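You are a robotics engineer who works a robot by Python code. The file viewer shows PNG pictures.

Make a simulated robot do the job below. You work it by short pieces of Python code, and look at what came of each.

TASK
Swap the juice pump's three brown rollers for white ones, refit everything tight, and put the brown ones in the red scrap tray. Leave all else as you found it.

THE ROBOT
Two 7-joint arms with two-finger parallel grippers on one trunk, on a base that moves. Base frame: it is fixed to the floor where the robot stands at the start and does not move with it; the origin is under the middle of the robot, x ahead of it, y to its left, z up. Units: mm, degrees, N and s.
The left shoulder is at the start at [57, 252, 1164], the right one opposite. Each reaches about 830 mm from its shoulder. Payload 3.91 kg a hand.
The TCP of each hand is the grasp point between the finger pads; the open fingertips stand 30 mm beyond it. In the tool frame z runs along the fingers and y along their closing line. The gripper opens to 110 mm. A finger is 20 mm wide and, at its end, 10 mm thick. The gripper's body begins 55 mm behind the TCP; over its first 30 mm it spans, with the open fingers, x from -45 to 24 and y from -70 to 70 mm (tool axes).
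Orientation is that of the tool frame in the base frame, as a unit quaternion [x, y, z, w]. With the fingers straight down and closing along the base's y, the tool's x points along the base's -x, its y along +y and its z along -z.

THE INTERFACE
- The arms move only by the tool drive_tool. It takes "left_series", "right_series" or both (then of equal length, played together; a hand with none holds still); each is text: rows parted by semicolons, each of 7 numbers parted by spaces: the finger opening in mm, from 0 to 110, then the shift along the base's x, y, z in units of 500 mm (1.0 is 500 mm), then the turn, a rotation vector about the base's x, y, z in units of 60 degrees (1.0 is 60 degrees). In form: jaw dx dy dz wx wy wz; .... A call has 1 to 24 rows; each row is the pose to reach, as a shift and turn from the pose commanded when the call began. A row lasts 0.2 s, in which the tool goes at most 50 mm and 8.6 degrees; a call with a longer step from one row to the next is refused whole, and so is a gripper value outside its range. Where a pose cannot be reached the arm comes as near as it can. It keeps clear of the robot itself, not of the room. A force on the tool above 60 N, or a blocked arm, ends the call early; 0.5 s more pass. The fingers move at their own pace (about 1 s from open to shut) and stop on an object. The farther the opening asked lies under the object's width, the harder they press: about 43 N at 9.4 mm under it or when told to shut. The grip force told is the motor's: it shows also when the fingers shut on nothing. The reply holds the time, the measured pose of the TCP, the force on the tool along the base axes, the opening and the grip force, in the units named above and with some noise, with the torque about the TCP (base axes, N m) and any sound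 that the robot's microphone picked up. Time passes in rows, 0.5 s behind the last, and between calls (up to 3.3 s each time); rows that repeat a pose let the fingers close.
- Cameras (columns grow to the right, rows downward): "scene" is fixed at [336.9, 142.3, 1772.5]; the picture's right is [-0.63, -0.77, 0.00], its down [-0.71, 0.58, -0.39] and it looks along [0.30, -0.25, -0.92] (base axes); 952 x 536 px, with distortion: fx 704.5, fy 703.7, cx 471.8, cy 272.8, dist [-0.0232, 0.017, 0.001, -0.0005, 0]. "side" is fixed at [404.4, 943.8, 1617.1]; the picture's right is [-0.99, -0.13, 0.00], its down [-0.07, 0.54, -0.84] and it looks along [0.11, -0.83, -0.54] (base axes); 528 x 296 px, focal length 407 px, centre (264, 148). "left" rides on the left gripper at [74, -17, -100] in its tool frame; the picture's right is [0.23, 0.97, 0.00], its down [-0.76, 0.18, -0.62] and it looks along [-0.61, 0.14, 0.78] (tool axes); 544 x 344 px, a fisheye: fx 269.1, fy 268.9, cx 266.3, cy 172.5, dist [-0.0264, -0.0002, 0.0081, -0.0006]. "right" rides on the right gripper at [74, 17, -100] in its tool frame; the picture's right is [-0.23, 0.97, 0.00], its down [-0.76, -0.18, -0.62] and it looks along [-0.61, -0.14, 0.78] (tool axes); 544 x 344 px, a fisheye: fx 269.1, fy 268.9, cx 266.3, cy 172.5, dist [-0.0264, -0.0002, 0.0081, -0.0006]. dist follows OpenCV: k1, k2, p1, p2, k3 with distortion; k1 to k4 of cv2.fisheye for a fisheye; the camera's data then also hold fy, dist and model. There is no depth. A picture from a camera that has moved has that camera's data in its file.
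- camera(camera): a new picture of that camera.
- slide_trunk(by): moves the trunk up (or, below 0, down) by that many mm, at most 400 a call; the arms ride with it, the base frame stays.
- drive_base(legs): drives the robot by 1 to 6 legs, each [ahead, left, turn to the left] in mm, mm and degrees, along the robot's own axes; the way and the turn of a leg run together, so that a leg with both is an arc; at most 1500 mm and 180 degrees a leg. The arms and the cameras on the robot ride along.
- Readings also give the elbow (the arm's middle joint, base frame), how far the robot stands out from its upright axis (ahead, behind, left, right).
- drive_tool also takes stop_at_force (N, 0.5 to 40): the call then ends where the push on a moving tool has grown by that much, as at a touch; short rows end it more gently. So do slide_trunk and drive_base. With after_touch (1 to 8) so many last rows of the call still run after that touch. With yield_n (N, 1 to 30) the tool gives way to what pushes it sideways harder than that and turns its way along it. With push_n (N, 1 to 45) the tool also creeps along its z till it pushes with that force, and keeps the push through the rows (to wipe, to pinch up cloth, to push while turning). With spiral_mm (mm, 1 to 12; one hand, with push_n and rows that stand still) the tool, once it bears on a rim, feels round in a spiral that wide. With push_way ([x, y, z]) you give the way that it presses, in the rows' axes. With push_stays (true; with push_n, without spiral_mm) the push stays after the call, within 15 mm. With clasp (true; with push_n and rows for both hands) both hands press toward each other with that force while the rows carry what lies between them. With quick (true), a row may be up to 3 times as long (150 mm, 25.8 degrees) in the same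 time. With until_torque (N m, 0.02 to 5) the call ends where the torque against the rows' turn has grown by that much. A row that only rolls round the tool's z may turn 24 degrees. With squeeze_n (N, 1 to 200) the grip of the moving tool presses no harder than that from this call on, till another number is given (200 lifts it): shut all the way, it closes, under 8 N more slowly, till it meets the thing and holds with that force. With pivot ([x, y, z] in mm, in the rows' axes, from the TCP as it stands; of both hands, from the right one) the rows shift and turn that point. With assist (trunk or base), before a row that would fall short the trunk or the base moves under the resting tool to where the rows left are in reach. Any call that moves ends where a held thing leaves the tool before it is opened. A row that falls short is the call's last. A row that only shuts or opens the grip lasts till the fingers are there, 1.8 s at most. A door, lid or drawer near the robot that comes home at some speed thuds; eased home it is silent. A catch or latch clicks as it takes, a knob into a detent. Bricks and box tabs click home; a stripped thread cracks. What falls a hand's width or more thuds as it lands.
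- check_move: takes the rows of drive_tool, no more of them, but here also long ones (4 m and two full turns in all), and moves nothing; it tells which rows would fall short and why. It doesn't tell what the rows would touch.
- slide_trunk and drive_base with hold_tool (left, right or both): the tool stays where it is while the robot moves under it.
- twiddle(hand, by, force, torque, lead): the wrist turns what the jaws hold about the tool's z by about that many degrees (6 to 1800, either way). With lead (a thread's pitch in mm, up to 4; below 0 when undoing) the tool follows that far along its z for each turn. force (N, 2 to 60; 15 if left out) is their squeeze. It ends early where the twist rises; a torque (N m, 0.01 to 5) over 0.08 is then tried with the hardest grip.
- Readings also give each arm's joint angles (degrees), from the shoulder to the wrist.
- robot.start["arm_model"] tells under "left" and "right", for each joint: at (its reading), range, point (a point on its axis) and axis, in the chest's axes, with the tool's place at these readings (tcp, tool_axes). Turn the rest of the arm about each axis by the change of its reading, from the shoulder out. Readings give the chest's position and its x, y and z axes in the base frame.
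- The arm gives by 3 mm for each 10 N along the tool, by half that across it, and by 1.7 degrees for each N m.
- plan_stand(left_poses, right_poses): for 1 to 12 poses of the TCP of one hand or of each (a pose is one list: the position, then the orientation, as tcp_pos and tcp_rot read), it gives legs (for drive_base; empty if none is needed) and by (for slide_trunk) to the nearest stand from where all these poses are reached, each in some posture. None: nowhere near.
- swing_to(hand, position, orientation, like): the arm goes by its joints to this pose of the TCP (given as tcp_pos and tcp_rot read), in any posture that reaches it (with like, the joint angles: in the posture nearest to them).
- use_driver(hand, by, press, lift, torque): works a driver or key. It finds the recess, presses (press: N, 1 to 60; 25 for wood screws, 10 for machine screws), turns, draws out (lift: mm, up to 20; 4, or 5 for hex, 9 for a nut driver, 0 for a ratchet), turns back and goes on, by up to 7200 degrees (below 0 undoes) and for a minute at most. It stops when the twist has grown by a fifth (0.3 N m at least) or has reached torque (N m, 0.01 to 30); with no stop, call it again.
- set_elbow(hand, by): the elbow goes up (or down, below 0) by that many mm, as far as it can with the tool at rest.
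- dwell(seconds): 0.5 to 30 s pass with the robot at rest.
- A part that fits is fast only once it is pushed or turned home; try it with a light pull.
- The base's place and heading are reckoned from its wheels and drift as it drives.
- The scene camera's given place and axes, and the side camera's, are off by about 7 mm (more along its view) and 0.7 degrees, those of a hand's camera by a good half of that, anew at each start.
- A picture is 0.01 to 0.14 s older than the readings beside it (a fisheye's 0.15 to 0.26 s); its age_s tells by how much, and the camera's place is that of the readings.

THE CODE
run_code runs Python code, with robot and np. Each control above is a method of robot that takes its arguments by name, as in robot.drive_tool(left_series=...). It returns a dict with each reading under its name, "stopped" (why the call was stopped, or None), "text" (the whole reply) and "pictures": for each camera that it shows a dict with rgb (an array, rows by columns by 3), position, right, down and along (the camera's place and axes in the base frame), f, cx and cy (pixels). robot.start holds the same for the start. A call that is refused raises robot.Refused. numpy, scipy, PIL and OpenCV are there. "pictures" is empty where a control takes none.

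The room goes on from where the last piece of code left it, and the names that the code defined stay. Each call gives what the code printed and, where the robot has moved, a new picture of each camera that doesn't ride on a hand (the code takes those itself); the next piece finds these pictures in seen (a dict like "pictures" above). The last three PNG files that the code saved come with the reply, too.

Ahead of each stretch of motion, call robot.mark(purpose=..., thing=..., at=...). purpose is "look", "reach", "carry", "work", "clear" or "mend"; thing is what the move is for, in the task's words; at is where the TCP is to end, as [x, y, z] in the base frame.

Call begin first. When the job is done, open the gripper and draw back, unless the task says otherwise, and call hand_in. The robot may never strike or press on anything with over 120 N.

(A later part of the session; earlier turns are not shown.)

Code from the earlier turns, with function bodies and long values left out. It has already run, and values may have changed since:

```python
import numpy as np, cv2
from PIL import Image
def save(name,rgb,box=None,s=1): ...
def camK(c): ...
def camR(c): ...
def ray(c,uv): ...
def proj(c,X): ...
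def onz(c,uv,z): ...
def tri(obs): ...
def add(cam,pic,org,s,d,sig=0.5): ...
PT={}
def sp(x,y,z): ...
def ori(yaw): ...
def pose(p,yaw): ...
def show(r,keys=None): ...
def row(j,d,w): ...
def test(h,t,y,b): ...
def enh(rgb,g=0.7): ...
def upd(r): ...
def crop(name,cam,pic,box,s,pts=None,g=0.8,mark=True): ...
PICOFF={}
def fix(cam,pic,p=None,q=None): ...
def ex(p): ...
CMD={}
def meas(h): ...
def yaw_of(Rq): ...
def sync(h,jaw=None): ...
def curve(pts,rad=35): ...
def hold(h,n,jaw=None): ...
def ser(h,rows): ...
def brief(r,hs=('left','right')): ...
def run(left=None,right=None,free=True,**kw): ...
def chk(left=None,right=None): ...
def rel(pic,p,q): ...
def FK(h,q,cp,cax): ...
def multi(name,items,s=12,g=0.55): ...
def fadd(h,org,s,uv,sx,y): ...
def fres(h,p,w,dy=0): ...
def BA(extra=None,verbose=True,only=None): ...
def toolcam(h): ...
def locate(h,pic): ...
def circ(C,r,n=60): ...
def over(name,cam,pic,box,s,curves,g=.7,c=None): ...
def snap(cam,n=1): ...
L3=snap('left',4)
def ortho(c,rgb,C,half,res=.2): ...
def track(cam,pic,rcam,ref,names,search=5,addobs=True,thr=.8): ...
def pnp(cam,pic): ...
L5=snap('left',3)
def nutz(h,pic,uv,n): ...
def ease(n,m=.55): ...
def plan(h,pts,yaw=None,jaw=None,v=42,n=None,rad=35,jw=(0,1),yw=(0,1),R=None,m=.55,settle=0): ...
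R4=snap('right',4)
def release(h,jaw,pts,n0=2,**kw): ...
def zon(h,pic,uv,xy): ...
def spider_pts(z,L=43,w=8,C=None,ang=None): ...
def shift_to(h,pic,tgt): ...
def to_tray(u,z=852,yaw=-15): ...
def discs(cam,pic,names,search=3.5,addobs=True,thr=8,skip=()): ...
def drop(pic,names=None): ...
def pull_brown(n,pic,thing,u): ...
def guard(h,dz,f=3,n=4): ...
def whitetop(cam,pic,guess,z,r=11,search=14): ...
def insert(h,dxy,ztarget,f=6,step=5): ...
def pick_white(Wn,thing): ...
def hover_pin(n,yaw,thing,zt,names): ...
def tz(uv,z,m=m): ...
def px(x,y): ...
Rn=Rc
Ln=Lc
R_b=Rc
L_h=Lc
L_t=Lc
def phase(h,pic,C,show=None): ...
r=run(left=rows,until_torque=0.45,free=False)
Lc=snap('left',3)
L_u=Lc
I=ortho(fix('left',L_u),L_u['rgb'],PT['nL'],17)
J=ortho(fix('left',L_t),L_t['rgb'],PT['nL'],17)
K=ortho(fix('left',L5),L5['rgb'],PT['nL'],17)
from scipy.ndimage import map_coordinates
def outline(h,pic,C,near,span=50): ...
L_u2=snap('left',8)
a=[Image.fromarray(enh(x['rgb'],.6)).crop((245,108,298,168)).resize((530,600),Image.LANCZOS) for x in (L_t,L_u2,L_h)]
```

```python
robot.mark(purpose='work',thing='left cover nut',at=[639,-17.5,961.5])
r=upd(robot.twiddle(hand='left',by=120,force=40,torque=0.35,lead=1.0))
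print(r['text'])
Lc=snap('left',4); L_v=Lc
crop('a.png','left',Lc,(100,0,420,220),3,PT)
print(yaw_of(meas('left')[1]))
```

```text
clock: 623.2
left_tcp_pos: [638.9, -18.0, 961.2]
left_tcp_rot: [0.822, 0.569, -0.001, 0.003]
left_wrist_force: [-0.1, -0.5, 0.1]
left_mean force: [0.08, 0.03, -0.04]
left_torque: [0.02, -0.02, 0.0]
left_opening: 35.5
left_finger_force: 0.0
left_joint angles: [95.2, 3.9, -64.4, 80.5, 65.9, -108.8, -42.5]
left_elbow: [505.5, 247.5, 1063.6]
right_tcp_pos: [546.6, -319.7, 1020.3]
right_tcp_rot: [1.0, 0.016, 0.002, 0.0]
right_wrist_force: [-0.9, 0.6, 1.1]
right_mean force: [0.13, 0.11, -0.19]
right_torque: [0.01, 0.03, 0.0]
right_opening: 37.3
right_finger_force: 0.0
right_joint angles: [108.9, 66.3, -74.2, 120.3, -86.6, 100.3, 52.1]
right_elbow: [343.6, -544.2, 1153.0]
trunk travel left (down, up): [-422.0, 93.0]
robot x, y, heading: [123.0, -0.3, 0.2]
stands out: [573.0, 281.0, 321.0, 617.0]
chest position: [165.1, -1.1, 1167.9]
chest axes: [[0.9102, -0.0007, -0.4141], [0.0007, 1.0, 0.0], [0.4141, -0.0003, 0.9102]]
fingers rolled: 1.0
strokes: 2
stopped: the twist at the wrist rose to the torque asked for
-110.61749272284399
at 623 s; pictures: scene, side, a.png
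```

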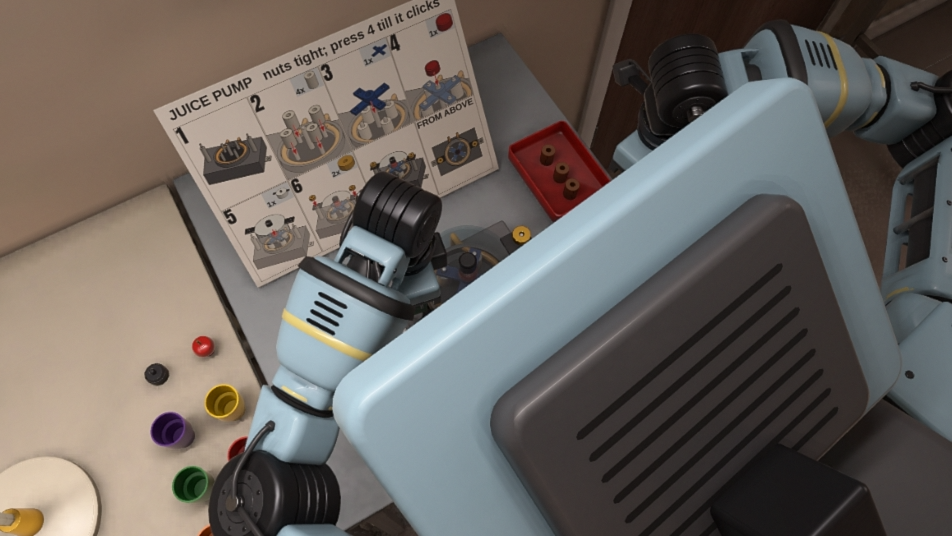

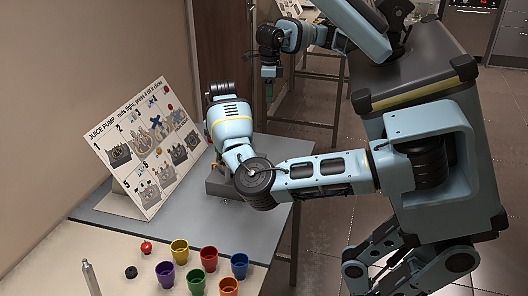

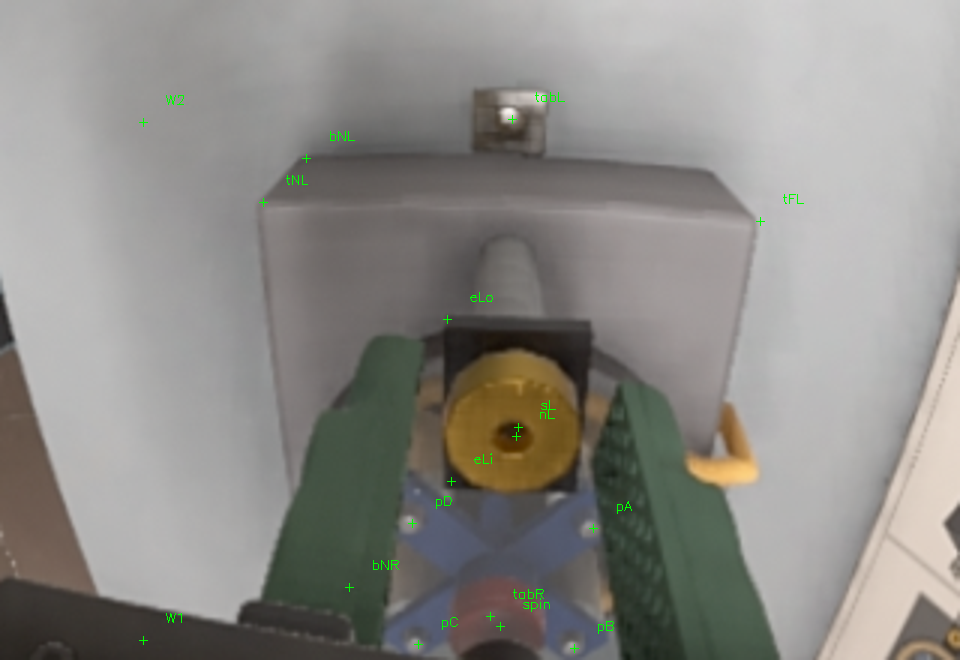

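```python
sync('left',35.5)
p=CMD['left']['p']
rows=plan('left',[[p[0],p[1],1035],[590,105,1045]],jaw=60,jw=(0.4,1),rad=35,n=8,settle=2)
if chk(left=rows):
    robot.mark(purpose='clear',thing='juice pump',at=[590,105,1045])
    r=run(left=rows)
    Lc=snap('left',4); Rc=snap('right',4)
    crop('a.png','left',Lc,(0,0,544,344),2)
    crop('b.png','right',Rc,(0,0,544,344),2)
    S=snap('side',4); crop('c.png','side',S,(60,90,320,296),4)
```

```text
check: every row is in reach
t 625.5 stopped: None
  left [ 589.7  105.8 1045.6] yaw -110.6 err [-0.3  0.8  0.6] [0. 0. 0.] F [-0.3, 0.2, 0.4] T [0.0, -0.01, 0.03] open 60.3 grip 0.0 J [114.8, 29.7, -77.4, 105.3, 93.8, -102.0, -34.4]
  >> ["left joints allow a turn about the tool's z of: [130.0, -210.0]"]
at 626 s; pictures: scene, side, a.png, b.png, c.png
```

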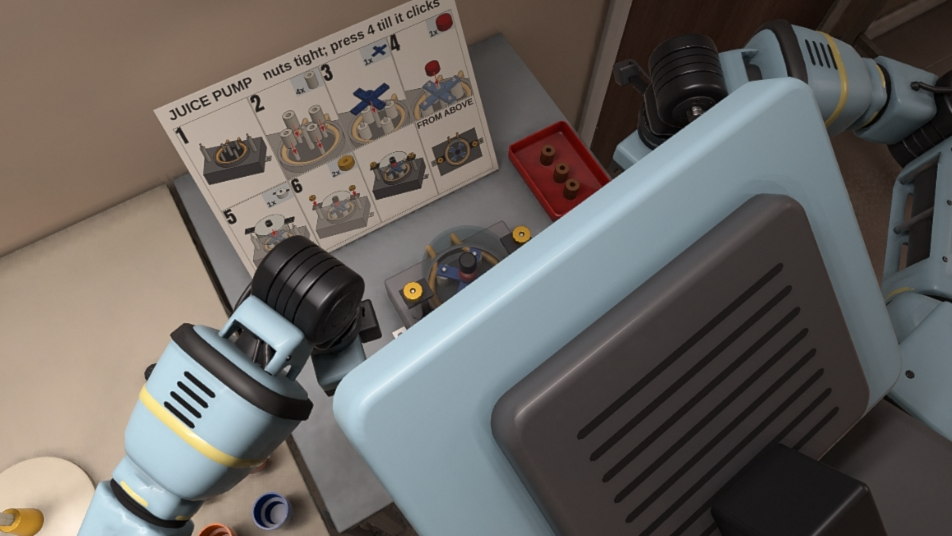

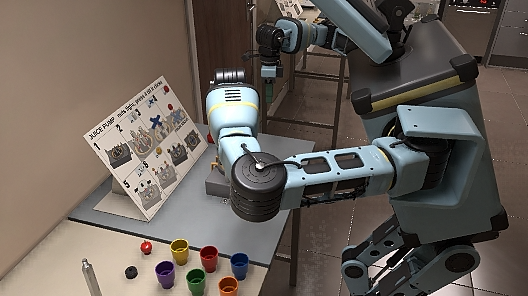

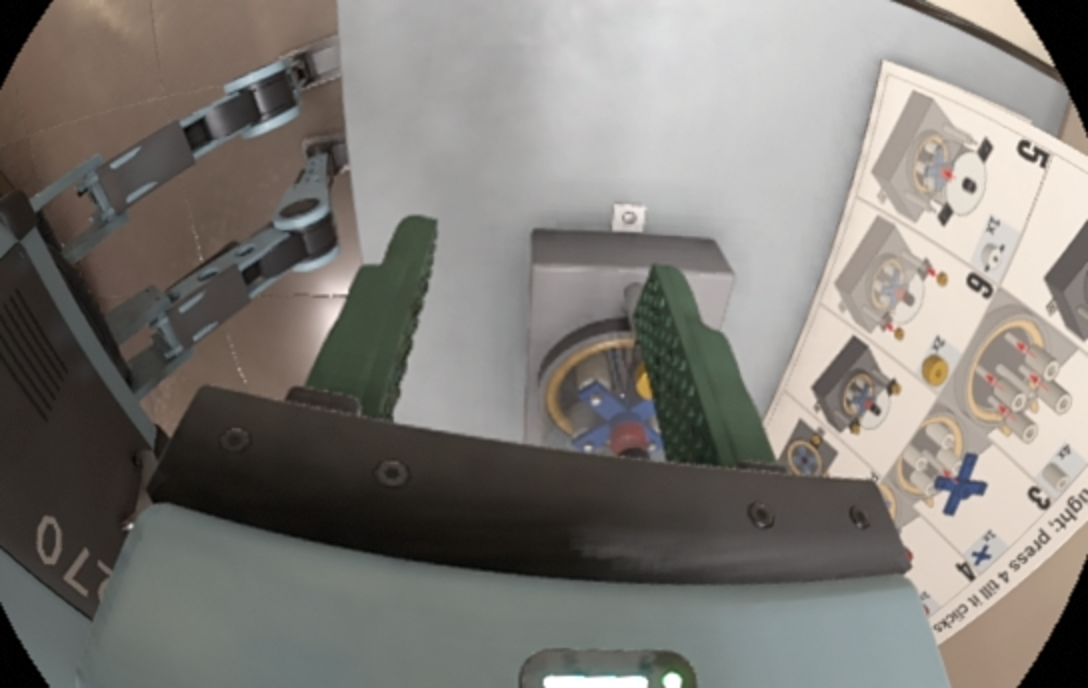

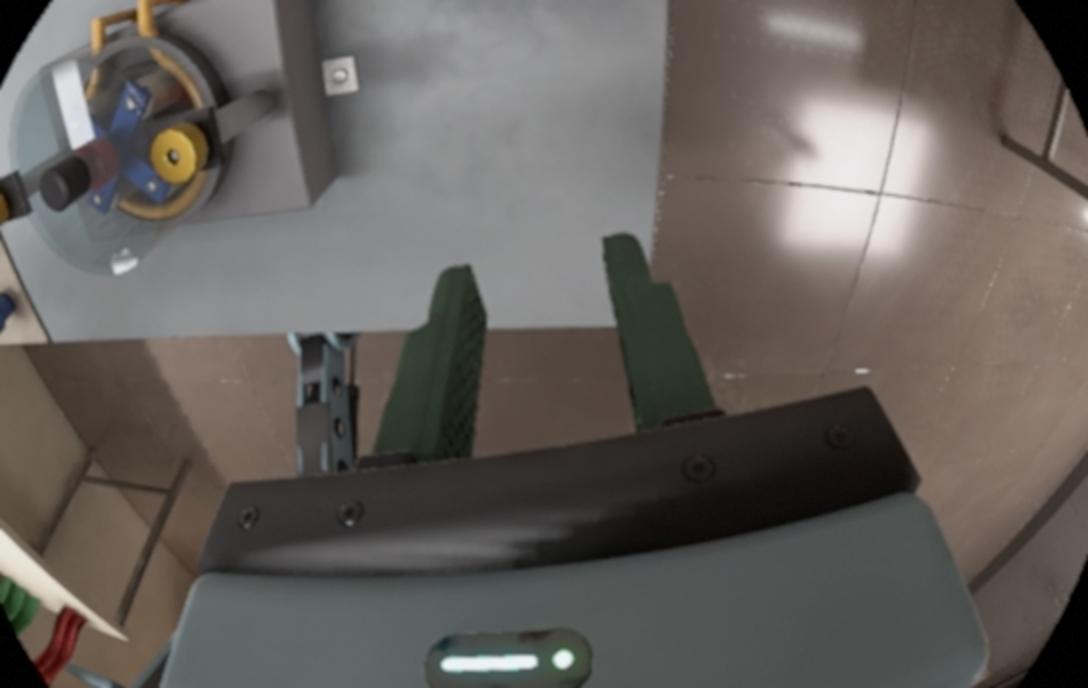

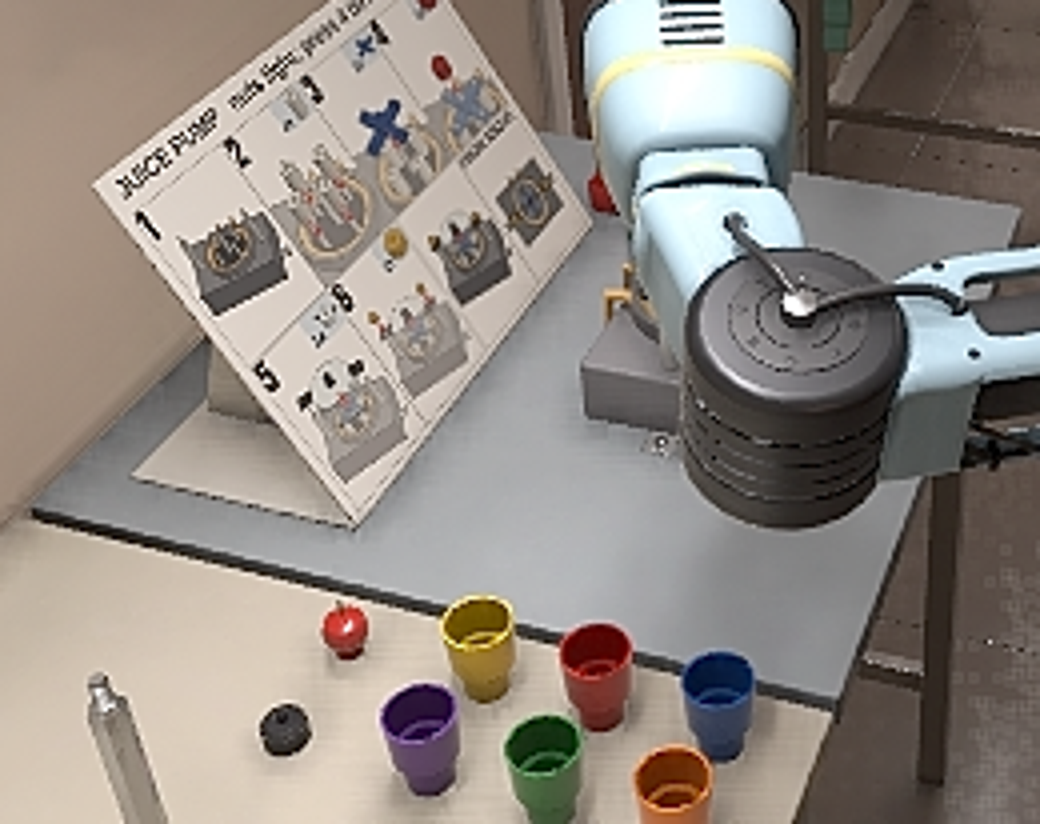

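```python
s0=robot.start['pictures']; Sn=snap('scene',3); Sd=snap('side',3)
Image.fromarray(np.vstack([s0['scene']['rgb'][:, :700],Sn['rgb'][:, :700]])).save('a.png')
Image.fromarray(np.hstack([s0['side']['rgb'][60:,40:330],Sd['rgb'][60:,40:330]])).resize((1160,472),Image.BICUBIC).save('b.png')
crop('c.png','scene',Sn,(370,110,630,350),4)
```

```text
at 626 s; pictures: a.png, b.png, c.png
```

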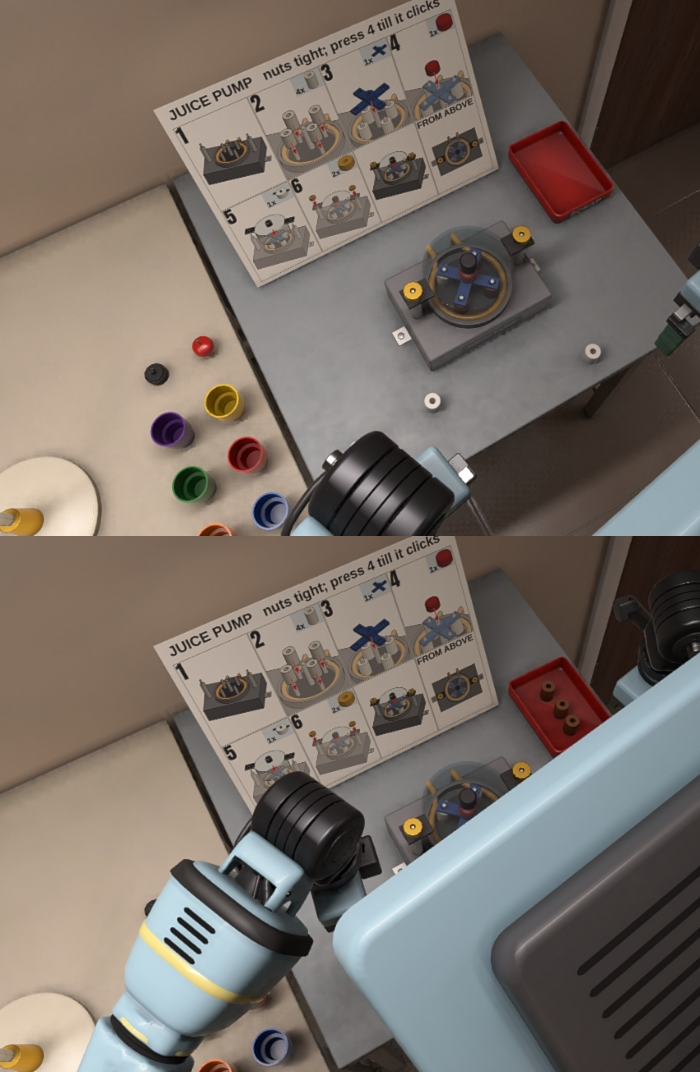

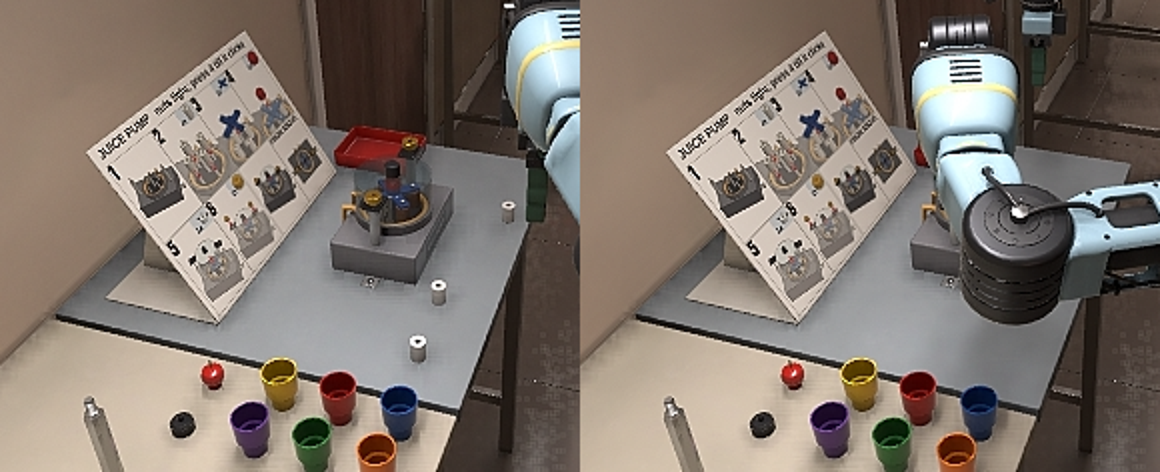

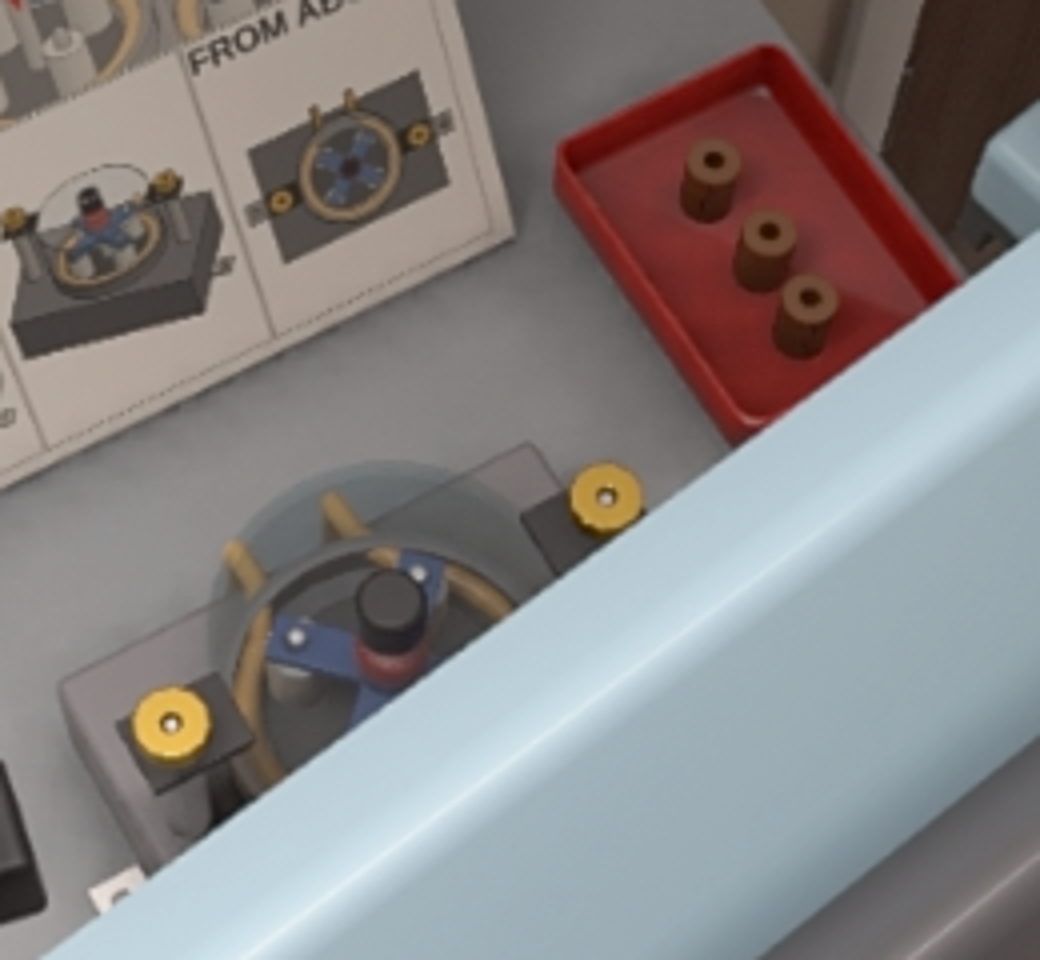

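Request:
hand_in()

```text
Handed in.
```

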